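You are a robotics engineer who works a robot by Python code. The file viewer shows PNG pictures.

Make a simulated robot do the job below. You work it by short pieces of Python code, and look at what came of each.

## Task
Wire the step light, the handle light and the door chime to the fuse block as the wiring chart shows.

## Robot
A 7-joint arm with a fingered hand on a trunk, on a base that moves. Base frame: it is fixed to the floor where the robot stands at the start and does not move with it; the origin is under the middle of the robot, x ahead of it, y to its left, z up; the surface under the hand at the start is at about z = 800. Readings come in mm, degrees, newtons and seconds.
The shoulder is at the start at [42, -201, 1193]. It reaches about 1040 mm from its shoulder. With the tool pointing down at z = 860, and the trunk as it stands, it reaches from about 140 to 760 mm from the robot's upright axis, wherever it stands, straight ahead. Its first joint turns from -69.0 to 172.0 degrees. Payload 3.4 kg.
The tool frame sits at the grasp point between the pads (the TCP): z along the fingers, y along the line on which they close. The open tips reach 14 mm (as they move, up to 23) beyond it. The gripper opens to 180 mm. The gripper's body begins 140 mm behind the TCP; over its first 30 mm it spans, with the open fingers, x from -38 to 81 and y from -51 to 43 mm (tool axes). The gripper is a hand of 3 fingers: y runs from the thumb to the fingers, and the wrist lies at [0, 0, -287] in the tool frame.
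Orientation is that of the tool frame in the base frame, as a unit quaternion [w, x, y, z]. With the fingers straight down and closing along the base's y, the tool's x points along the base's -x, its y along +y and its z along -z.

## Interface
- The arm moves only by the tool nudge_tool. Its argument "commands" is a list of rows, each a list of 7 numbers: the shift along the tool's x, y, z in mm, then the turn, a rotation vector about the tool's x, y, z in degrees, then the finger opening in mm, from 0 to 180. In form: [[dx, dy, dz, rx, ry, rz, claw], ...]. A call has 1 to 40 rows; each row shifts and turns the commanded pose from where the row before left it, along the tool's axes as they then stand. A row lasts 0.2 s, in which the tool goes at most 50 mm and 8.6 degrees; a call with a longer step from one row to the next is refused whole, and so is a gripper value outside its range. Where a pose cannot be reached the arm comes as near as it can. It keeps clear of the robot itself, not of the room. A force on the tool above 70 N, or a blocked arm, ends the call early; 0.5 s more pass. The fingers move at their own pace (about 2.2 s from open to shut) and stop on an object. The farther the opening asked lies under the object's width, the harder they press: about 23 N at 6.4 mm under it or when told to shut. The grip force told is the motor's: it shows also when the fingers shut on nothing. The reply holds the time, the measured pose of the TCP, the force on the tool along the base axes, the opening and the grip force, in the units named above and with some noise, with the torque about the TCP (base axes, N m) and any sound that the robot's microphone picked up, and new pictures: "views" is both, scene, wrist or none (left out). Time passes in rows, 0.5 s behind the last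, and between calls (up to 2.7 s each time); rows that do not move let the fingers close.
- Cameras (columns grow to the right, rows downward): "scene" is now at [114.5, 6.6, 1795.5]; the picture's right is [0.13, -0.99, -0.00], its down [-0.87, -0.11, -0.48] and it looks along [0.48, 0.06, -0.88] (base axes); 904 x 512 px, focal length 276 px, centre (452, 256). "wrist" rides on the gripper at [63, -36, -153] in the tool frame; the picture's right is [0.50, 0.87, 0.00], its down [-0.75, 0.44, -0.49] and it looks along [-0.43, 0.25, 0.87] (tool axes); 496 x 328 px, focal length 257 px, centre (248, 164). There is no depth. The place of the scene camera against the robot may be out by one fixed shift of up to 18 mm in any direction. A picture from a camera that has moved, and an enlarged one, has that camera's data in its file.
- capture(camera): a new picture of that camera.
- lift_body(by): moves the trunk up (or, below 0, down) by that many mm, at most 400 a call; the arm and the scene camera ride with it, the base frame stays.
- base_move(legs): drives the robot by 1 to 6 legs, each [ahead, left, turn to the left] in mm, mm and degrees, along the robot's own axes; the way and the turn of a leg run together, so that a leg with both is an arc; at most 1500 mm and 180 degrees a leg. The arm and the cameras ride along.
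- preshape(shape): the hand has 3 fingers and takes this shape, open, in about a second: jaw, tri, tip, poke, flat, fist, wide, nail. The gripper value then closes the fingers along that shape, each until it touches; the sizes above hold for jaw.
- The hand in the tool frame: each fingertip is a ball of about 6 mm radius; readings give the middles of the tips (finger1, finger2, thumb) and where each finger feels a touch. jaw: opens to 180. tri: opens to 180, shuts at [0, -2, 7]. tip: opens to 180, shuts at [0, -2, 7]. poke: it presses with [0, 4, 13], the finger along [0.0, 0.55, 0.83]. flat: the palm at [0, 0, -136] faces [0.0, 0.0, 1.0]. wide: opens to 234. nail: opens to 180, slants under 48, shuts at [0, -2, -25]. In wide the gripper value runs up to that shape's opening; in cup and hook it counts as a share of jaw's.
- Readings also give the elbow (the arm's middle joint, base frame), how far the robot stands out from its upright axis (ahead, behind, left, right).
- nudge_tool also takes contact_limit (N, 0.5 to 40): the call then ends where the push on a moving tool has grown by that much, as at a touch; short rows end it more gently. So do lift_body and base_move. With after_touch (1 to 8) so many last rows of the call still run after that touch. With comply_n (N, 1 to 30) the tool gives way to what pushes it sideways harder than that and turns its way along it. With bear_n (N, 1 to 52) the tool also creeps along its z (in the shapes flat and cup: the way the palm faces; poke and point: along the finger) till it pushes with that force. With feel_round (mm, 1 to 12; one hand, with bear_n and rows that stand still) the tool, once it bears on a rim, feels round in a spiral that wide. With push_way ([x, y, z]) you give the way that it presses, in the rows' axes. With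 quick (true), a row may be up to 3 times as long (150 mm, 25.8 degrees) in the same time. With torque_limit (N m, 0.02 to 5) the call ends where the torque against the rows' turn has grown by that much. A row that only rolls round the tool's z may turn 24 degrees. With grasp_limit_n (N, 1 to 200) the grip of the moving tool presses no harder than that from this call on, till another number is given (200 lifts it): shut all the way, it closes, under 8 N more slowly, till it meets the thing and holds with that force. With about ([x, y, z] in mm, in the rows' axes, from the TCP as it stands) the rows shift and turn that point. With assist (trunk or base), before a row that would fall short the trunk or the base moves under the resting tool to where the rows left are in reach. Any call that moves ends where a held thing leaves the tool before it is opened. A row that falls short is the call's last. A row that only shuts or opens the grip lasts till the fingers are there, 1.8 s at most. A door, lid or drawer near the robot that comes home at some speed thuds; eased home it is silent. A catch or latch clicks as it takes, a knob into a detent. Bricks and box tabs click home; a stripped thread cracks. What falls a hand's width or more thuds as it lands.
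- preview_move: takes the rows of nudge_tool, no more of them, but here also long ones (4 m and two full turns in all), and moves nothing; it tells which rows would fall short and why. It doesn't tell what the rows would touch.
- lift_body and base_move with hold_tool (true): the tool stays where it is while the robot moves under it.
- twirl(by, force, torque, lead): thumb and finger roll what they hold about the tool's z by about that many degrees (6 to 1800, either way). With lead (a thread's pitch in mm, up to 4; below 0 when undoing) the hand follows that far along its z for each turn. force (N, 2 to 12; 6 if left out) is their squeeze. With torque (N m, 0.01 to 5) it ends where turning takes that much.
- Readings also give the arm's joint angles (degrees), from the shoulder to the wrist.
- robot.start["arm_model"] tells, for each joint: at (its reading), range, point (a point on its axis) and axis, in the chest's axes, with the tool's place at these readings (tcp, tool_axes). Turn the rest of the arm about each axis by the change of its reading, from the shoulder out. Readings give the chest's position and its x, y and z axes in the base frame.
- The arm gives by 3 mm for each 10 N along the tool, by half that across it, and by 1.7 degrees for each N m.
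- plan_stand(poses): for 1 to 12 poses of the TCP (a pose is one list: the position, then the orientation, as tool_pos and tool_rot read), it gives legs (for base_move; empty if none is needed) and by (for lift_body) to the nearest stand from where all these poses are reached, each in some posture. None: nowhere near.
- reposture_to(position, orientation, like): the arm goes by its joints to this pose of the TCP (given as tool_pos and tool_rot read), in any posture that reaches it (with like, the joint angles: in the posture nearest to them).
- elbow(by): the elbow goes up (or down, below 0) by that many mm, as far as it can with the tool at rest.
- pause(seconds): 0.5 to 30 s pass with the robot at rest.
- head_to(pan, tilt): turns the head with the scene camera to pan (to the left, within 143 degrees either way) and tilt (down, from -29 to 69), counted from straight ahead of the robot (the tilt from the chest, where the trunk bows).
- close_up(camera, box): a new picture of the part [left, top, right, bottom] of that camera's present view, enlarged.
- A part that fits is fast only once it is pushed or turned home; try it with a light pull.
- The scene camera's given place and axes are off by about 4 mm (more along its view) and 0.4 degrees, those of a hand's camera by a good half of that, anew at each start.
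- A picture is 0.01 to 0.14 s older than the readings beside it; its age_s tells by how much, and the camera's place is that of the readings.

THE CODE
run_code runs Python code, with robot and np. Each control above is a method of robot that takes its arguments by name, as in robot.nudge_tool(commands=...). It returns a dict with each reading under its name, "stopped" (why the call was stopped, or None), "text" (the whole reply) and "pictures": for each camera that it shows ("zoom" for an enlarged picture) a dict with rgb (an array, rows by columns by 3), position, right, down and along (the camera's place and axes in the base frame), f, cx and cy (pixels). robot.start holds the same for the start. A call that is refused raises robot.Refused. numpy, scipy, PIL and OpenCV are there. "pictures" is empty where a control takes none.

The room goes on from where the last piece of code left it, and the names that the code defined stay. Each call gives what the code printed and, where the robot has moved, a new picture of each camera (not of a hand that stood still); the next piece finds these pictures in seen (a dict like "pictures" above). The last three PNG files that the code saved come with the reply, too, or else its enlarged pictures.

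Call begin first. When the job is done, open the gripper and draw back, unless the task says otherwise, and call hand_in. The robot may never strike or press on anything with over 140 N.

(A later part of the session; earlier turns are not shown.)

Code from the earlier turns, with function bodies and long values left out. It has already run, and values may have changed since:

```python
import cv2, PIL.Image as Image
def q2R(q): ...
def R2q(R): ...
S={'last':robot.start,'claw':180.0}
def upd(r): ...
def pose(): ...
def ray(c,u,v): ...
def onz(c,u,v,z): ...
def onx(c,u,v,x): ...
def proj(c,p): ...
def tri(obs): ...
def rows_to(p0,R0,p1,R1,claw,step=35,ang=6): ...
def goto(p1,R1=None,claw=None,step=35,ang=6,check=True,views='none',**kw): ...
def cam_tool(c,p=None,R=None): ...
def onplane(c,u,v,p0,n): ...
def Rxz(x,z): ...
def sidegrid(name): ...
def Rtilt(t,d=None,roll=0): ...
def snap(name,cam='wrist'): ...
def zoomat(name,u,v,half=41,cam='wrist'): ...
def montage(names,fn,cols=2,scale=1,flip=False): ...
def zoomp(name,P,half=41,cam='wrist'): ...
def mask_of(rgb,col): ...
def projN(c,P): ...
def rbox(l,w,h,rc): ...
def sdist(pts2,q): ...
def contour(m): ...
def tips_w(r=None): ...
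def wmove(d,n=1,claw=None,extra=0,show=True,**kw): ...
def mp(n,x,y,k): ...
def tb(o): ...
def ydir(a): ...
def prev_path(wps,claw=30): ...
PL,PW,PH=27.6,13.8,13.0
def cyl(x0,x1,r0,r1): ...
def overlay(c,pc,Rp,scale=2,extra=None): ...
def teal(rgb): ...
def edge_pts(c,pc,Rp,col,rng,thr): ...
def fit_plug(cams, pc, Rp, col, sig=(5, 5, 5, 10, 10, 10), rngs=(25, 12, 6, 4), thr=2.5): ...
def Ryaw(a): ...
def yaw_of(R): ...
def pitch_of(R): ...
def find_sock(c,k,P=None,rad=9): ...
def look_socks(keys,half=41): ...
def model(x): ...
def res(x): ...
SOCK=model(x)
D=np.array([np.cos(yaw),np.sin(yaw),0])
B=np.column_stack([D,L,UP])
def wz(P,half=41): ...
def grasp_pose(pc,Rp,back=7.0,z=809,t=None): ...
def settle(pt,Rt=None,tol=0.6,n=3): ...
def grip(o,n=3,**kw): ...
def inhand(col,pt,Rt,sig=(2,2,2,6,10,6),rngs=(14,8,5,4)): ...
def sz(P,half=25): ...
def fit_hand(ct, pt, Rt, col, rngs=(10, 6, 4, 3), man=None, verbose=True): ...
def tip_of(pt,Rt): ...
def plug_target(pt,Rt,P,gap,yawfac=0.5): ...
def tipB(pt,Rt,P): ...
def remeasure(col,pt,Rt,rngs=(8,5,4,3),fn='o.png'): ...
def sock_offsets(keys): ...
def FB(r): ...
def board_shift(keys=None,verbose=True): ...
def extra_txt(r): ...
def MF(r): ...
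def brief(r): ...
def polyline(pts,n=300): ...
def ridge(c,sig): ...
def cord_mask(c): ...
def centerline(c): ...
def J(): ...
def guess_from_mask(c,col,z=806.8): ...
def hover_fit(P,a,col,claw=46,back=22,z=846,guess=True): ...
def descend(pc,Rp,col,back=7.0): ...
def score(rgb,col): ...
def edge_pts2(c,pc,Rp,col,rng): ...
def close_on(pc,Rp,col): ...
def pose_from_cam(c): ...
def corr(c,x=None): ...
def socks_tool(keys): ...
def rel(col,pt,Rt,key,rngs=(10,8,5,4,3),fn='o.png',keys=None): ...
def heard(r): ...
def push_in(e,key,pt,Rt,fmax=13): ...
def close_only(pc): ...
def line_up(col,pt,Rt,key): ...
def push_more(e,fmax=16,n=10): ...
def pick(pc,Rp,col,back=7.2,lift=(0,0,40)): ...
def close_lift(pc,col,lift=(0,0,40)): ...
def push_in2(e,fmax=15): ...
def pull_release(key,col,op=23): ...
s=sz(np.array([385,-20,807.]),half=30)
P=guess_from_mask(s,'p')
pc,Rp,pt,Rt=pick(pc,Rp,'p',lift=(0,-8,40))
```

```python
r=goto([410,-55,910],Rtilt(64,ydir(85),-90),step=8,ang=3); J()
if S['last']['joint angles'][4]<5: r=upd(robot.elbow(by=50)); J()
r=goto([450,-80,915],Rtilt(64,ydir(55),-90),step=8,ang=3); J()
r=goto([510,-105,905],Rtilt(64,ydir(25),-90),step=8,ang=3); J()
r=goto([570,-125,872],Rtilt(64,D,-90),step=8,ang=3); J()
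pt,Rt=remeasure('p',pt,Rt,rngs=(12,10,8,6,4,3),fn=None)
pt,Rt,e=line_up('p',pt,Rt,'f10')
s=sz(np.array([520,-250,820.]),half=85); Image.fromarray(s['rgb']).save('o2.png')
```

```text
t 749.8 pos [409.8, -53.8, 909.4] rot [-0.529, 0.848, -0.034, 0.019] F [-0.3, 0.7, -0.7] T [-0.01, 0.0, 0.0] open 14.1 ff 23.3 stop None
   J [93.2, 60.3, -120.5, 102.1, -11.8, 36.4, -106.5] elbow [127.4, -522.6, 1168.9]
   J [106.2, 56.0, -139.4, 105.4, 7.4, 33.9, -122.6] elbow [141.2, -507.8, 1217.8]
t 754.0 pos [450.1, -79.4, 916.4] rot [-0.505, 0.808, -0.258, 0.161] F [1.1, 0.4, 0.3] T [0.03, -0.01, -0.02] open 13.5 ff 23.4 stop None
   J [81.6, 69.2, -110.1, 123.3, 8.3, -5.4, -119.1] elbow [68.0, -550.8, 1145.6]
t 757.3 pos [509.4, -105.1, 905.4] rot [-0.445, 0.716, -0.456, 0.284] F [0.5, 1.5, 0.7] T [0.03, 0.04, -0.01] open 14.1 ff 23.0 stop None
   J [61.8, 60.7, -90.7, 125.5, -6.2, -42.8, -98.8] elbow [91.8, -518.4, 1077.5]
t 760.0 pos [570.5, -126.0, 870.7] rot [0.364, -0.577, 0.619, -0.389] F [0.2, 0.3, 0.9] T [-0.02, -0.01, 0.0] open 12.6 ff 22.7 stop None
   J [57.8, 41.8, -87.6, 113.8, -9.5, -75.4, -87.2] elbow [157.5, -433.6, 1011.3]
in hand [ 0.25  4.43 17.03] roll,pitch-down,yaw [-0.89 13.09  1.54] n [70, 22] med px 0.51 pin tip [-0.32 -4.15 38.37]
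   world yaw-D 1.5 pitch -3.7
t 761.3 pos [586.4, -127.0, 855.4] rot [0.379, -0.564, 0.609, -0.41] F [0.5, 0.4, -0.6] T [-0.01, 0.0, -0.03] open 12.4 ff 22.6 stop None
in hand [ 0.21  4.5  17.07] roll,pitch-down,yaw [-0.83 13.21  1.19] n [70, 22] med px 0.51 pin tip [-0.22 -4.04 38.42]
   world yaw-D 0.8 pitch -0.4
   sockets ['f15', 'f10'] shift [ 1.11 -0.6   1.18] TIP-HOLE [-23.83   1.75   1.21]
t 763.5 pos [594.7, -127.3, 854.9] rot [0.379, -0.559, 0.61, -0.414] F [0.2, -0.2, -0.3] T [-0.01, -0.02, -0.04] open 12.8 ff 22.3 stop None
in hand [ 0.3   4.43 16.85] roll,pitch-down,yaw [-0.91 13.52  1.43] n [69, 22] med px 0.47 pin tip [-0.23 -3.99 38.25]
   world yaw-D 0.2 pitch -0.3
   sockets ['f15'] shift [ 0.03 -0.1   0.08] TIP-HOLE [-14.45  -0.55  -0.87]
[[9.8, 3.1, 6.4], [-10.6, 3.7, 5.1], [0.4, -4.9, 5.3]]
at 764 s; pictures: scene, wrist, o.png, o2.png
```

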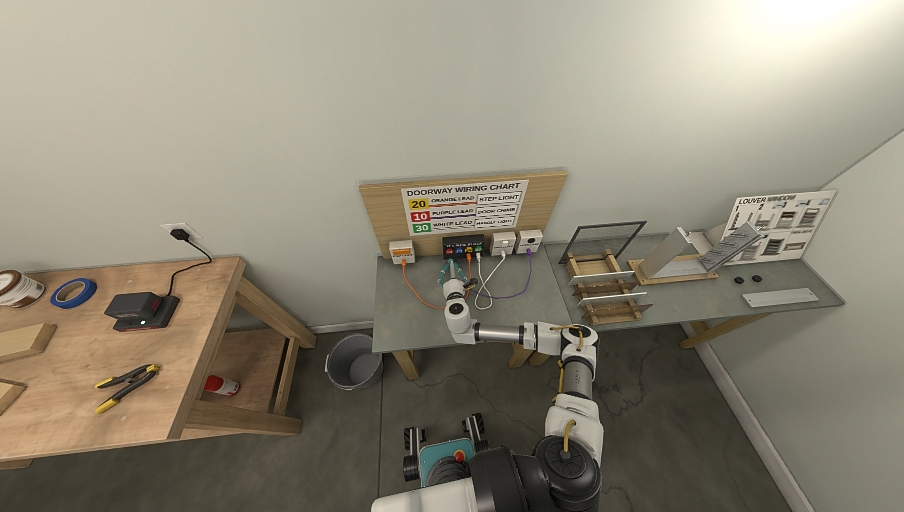

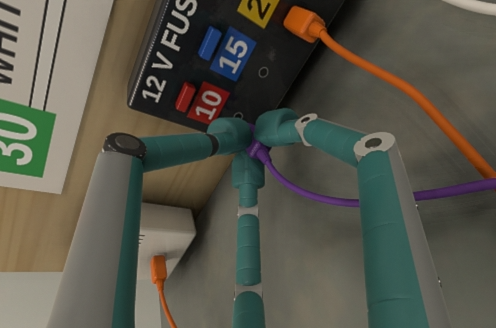

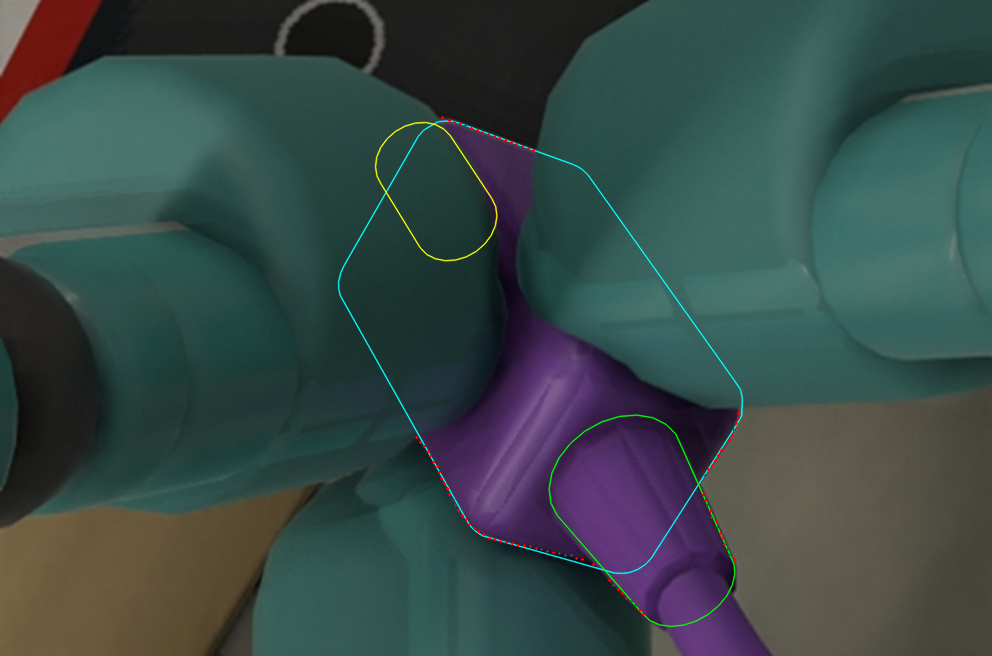

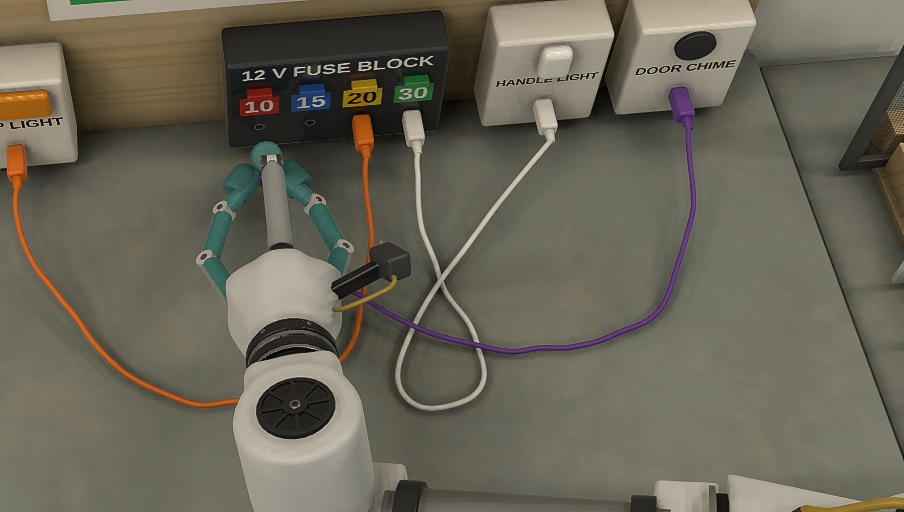

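```python
print(push_in2(e))
pt_,Rt_,e_=rel('p',pt+[0.3,1.5,-1],Rt,'f10',rngs=(14,12,10,8,5,4,3))
```

```text
near [-6.  -1.  -0.9]
near [-5.5 -0.5 -0.7]
touch [ 3.2 -0.4 -1.6] [-2.  -0.8 -1.1] True []
0 [ 4.  -0.2 -2.3] [-3.9 -0.4 -0.9] 12.9 []
1 [ 4.3 -0.  -1.8] [-5.2 -0.8 -0.3] 13.2 []
2 [ 4.8 -0.1 -1.9] [-6.8 -0.6 -0.1] 13.2 []
3 [ 5.2 -0.1 -2. ] [-7.6 -0.5 -0.3] 13.6 []
4 [ 6.4  0.5 -1.8] [-9.1 -0.6  0.2] 13.6 []
5 [ 7.3  1.2 -2.5] [-10.5  -0.9   0.3] 13.6 []
6 [ 8.3  0.1 -1.9] [-11.7  -1.    0.6] 13.6 []
7 [10.7  0.8 -2.1] [-9.3 -0.2  0.3] 13.6 ['heard: snap']
8 [10.9 -0.1 -2.1] [-9.6  0.2  0.7] 13.6 []
9 [11.2  0.1 -2. ] [-11.4  -0.5   1.5] 13.6 []
10 [11.9 -0.  -2. ] [-13.8  -1.3   0.9] 13.7 []
11 [12.  -0.1 -1.8] [-13.7  -0.2   0.1] 13.7 []
12 [12.2 -0.2 -1.6] [-15.4  -0.1   0.4] 14.0 []
True
in hand [ 0.28  6.08 15.84] roll,pitch-down,yaw [-0.65 13.93  0.9 ] n [72, 24] med px 0.46 pin tip [-0.04 -2.19 37.3 ]
   world yaw-D -0.1 pitch -1.0
   sockets ['f15'] shift [ 0.17 -1.37  0.28] TIP-HOLE [10.5   0.38 -1.51]
at 786 s; pictures: scene, wrist, o.png
```

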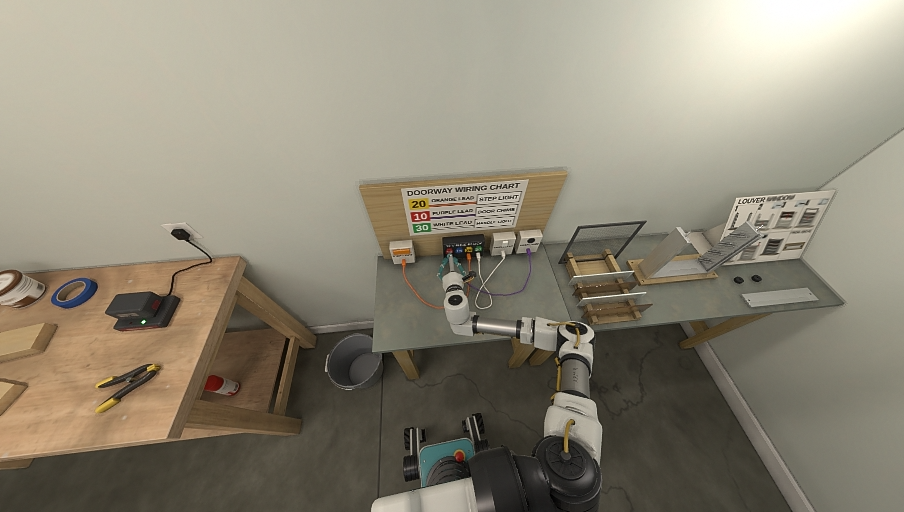

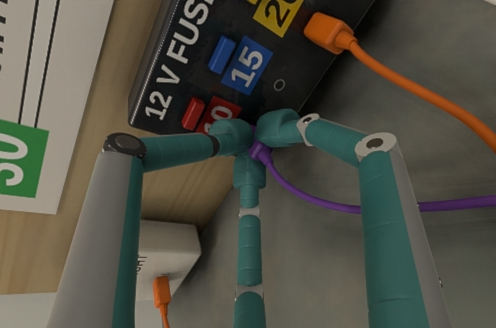

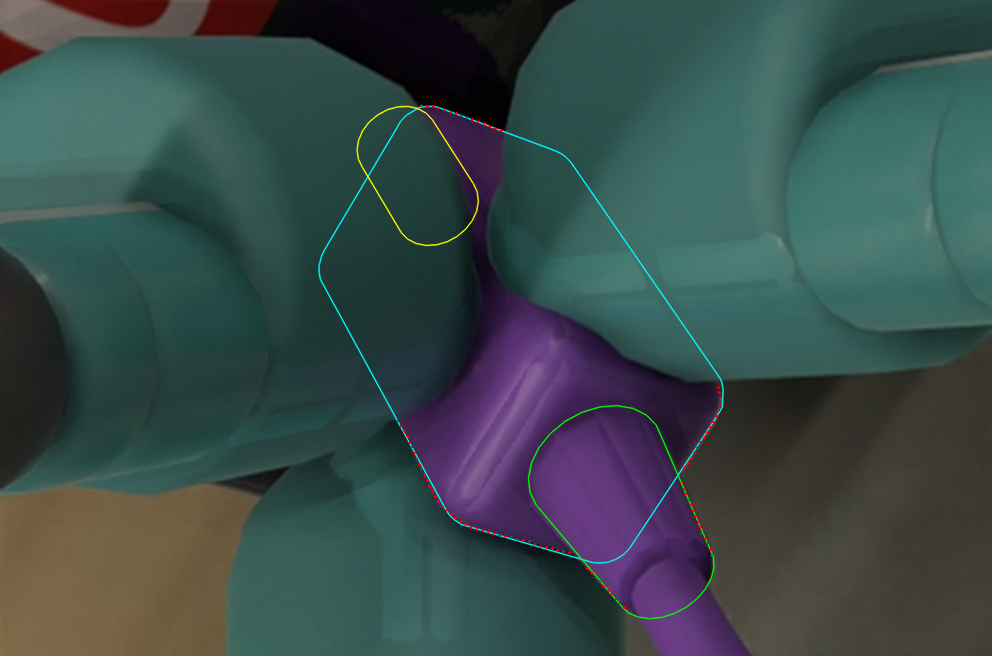

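```python
pull_release('f10','p',op=25)
```

```text
pull 5 [ 4.  -0.4 -1.5] [619.5, -129.5, 853.6]
neutral [-0.7 -0.2 -0.5]
t 800.7 pos [619.7, -127.8, 855.0] rot [0.378, -0.56, 0.61, -0.414] F [-0.3, -0.7, -0.6] T [-0.03, -0.01, -0.04] open 17.0 ff 0.1 stop None
   tips [[11.8, 6.3, 5.6], [-12.4, 6.7, 6.1], [0.6, -6.5, 4.2]] touch [[7.3, 6.6, 5.9], [-6.8, 6.1, 5.8], None]
t 802.0 pos [619.8, -127.5, 854.9] rot [0.378, -0.56, 0.61, -0.414] F [0.0, 0.3, 0.0] T [-0.02, 0.0, 0.02] open 24.5 ff 0.0 stop None
   tips [[16.1, 8.9, 7.3], [-15.1, 8.9, 7.4], [0.0, -17.1, 7.8]] touch None
t 803.7 pos [605.7, -128.0, 857.6] rot [0.378, -0.56, 0.61, -0.414] F [-0.3, 0.3, -0.1] T [-0.01, 0.0, 0.0] open 24.5 ff 0.1 stop None
t 805.7 pos [580.0, -126.0, 888.2] rot [0.379, -0.559, 0.611, -0.414] F [0.1, 0.1, 0.2] T [-0.04, 0.02, 0.0] open 24.5 ff 0.1 stop None
t 806.9 pos [580.0, -126.1, 888.1] rot [0.378, -0.56, 0.61, -0.414] F [0.2, -0.4, 0.3] T [0.01, 0.01, 0.0] open 59.3 ff 0.0 stop None
   tips [[31.4, 17.7, 6.9], [-31.1, 18.7, 8.3], [0.3, -36.6, 7.9]] touch None
fit dx [ 1.58 -1.63  0.76 -1.28 -0.74 -0.31] n [106] med px 0.31
front face rel hole [ 1.69 -1.59  0.94] pitch 0.74359379167214
at 807 s; pictures: scene, wrist, o.png
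```

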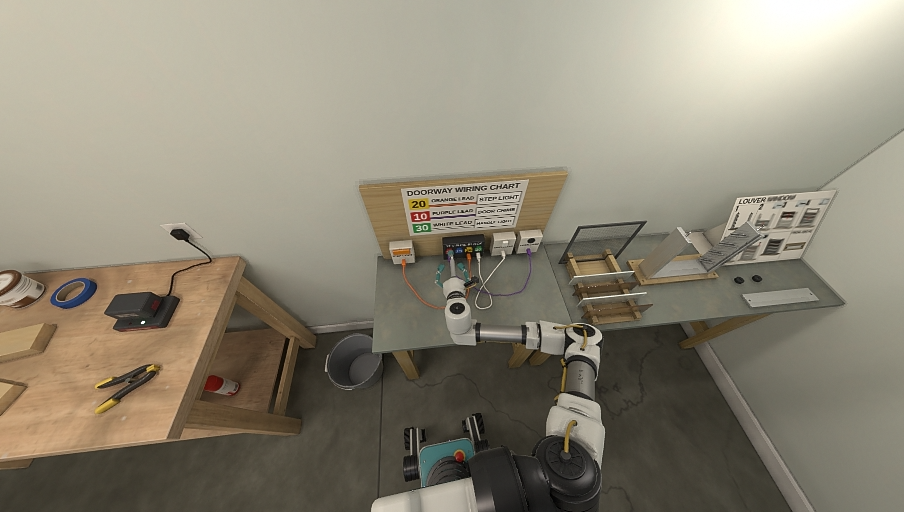

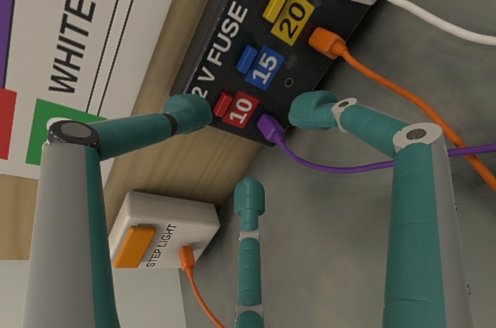

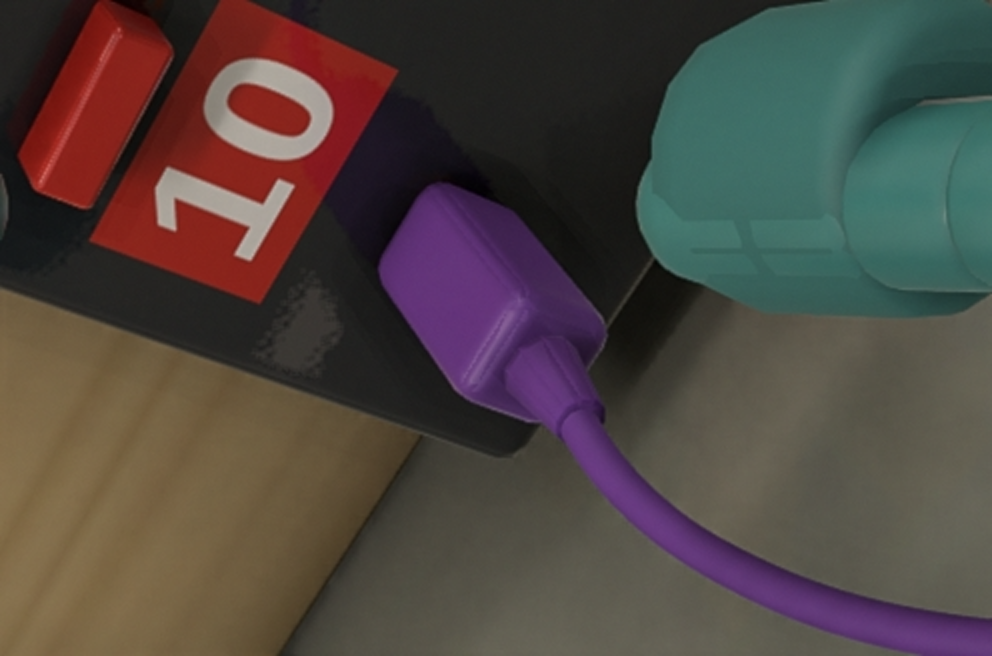

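```python
r=goto([555,-130,950],step=15)
r=upd(robot.elbow(by=130)); J()
ims=[]
def seat(key,col):
    c=wz(SOCK[key]-D*12,half=41)
    pc,Rp,E=fit_plug([c],SOCK[key]-D*PL/2,B,col,sig=(3,1,0.3,5,3,3),rngs=(12,8,6,4))
    print(key,'front face rel hole',B.T@(pc+Rp[:,0]*PL/2-SOCK[key])); ims.append(c['rgb'])
r=goto([575,-170,940],Rtilt(35,D,-90),claw=90,step=15,ang=4); upd(robot.pause(seconds=0.5)); J()
seat('f10','p'); seat('f20','o'); seat('f30','w')
r=goto([560,-380,940],step=20); upd(robot.pause(seconds=0.5))
seat('handle','w'); seat('chime','p')
r=goto([590,70,940],step=25); upd(robot.pause(seconds=0.5))
seat('step','o')
montage(ims,'o.png',cols=3)
```

```text
t 808.4 pos [555.9, -129.9, 950.3] rot [0.378, -0.56, 0.61, -0.414] F [0.3, -1.3, 0.6] T [-0.01, 0.01, -0.01] open 59.3 ff 0.2 stop None
   J [91.1, 42.8, -119.7, 123.8, -0.8, -82.3, -66.8] elbow [212.6, -443.4, 1161.2]
t 812.4 pos [574.3, -169.2, 940.4] rot [0.205, -0.652, 0.697, -0.219] F [0.5, -0.6, 0.0] T [0.05, -0.01, -0.01] open 89.2 ff 0.1 stop None
   J [105.7, 45.0, -112.1, 115.8, 54.7, -67.4, -94.6] elbow [201.5, -453.1, 1238.0]
fit dx [-0.2  -0.32 -0.09 -0.09  2.35  1.03] n [107] med px 0.3
f10 front face rel hole [-0.19 -0.08 -0.66]
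fit dx [-0.45 -0.07 -0.08  0.22  3.65 -0.25] n [107] med px 0.15
f20 front face rel hole [-0.47 -0.16 -0.96]
fit dx [-0.45  0.03 -0.07  2.24  3.12 -0.43] n [106] med px 0.4
f30 front face rel hole [-0.48 -0.09 -0.83]
t 815.6 pos [562.4, -379.1, 937.7] rot [0.206, -0.651, 0.697, -0.219] F [0.0, -0.3, 0.3] T [0.01, -0.01, 0.0] open 89.2 ff 0.1 stop None
fit dx [-0.34 -0.64 -0.07 -0.4   1.71  0.97] n [106] med px 0.25
handle front face rel hole [-0.3  -0.43 -0.48]
fit dx [-0.05 -0.13 -0.11  0.82  6.47 -0.71] n [106] med px 0.46
chime front face rel hole [-0.13 -0.3  -1.67]
t 820.3 pos [586.4, 70.3, 942.8] rot [0.203, -0.65, 0.699, -0.22] F [-0.7, 0.4, 0.5] T [-0.02, -0.01, 0.02] open 89.2 ff 0.0 stop None
fit dx [-0.74 -0.11 -0.14 -2.61  3.03  1.65] n [107] med px 0.29
step front face rel hole [-0.76  0.21 -0.87]
at 821 s; pictures: scene, wrist, o.png
```

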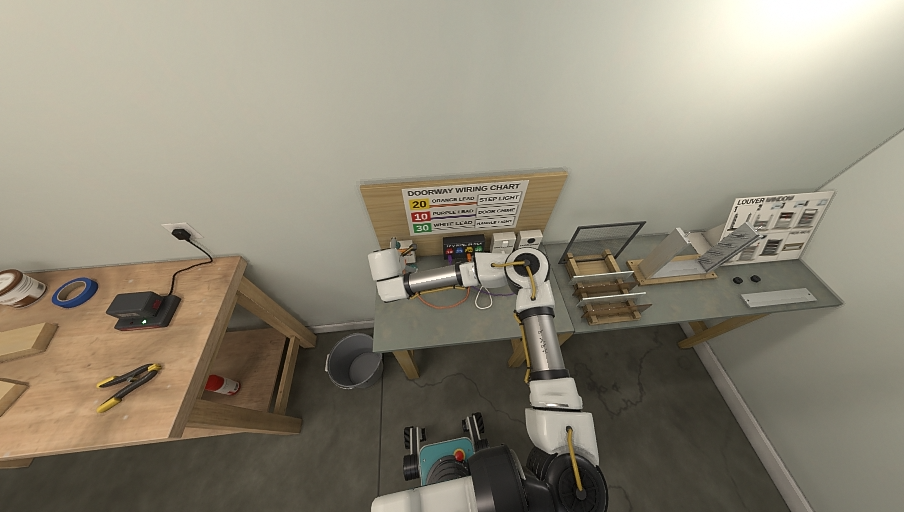

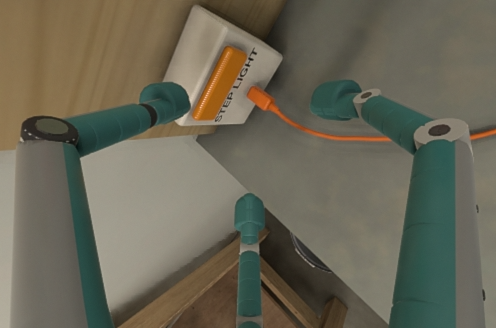

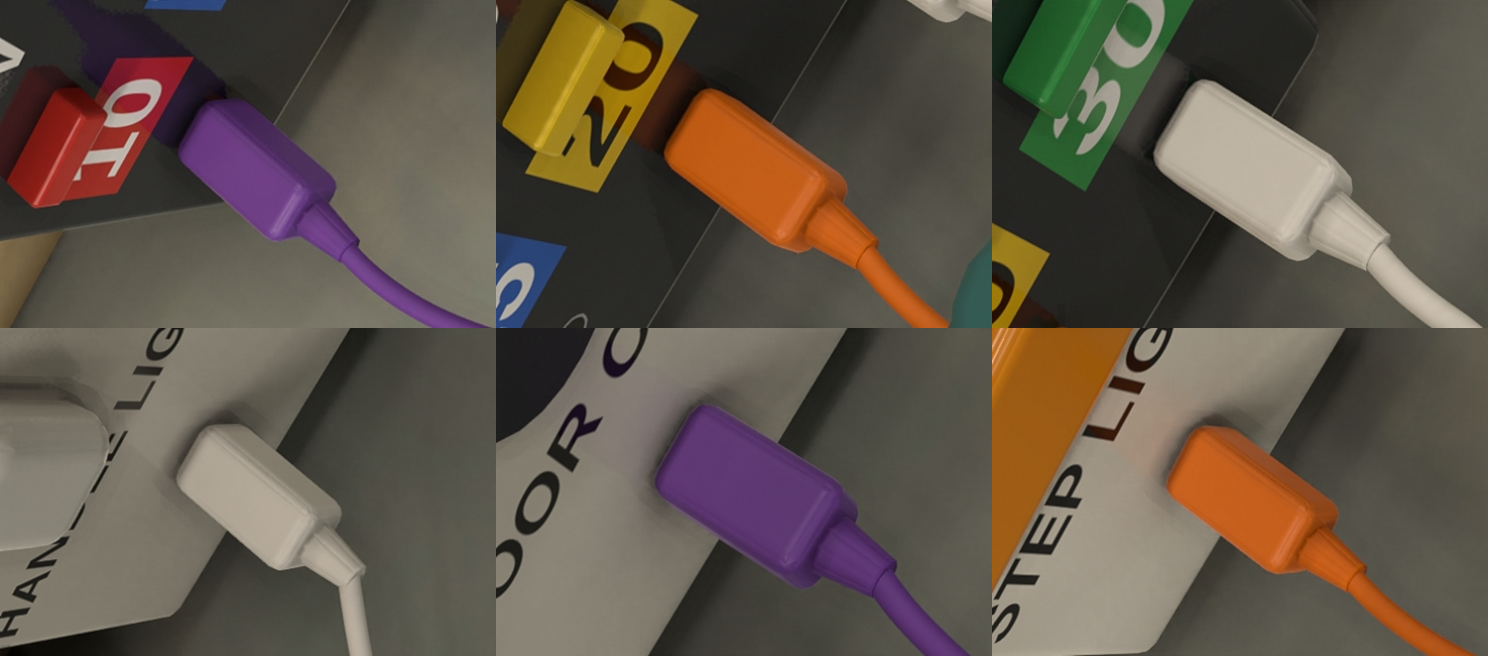

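```python
r=goto([500,40,1020],step=20)
r=goto([400,-380,1120],Rtilt(25,D,-90),claw=180,step=25,ang=4); J()
upd(robot.pause(seconds=2))
s=sz(np.array([600,-180,880.]),half=110); Image.fromarray(s['rgb']).save('o.png')
s=sz(np.array([480,-700,820.]),half=80); Image.fromarray(s['rgb']).save('o2.png')
print(S['last']['opening'],S['last']['contact_force'])
```

```text
t 822.5 pos [504.1, 39.7, 1020.1] rot [0.206, -0.651, 0.697, -0.22] F [-1.0, 1.0, -0.1] T [0.02, 0.0, 0.0] open 89.2 ff 0.0 stop None
t 826.6 pos [396.9, -381.7, 1119.5] rot [0.147, -0.668, 0.712, -0.156] F [-0.5, 0.1, 0.2] T [0.01, 0.02, 0.02] open 180.0 ff 0.0 stop None
   J [128.0, 78.8, -95.9, 128.3, 91.9, -92.5, -127.4] elbow [0.2, -571.9, 1247.5]
180.0 [0.5, 0.1, -0.2]
at 829 s; pictures: scene, wrist, o.png, o2.png
```

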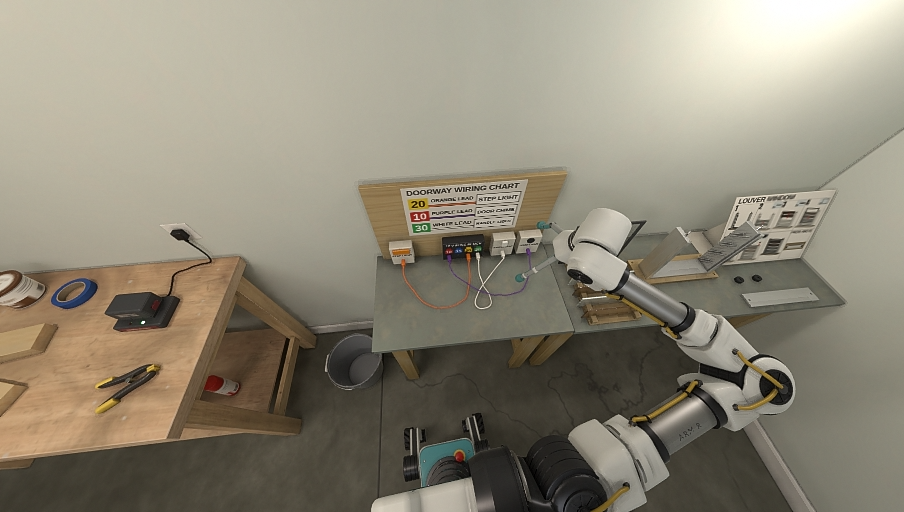

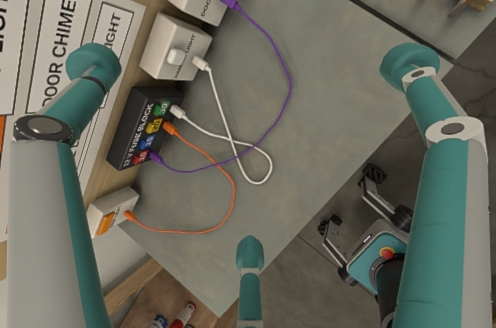

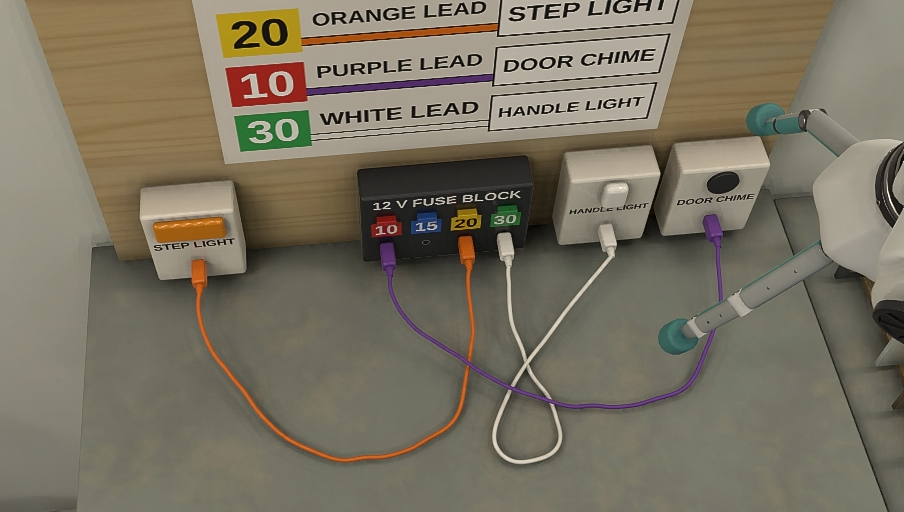

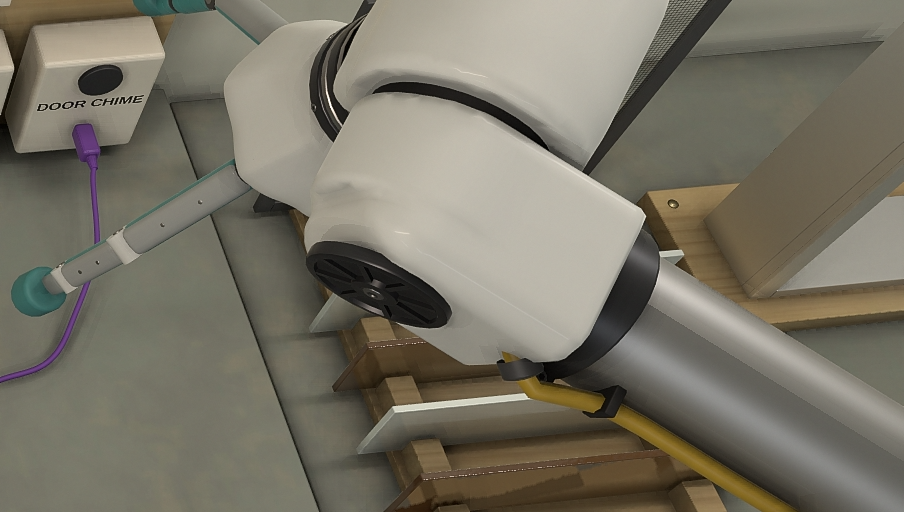

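Request:
hand_in()

```text
Handed in.
```

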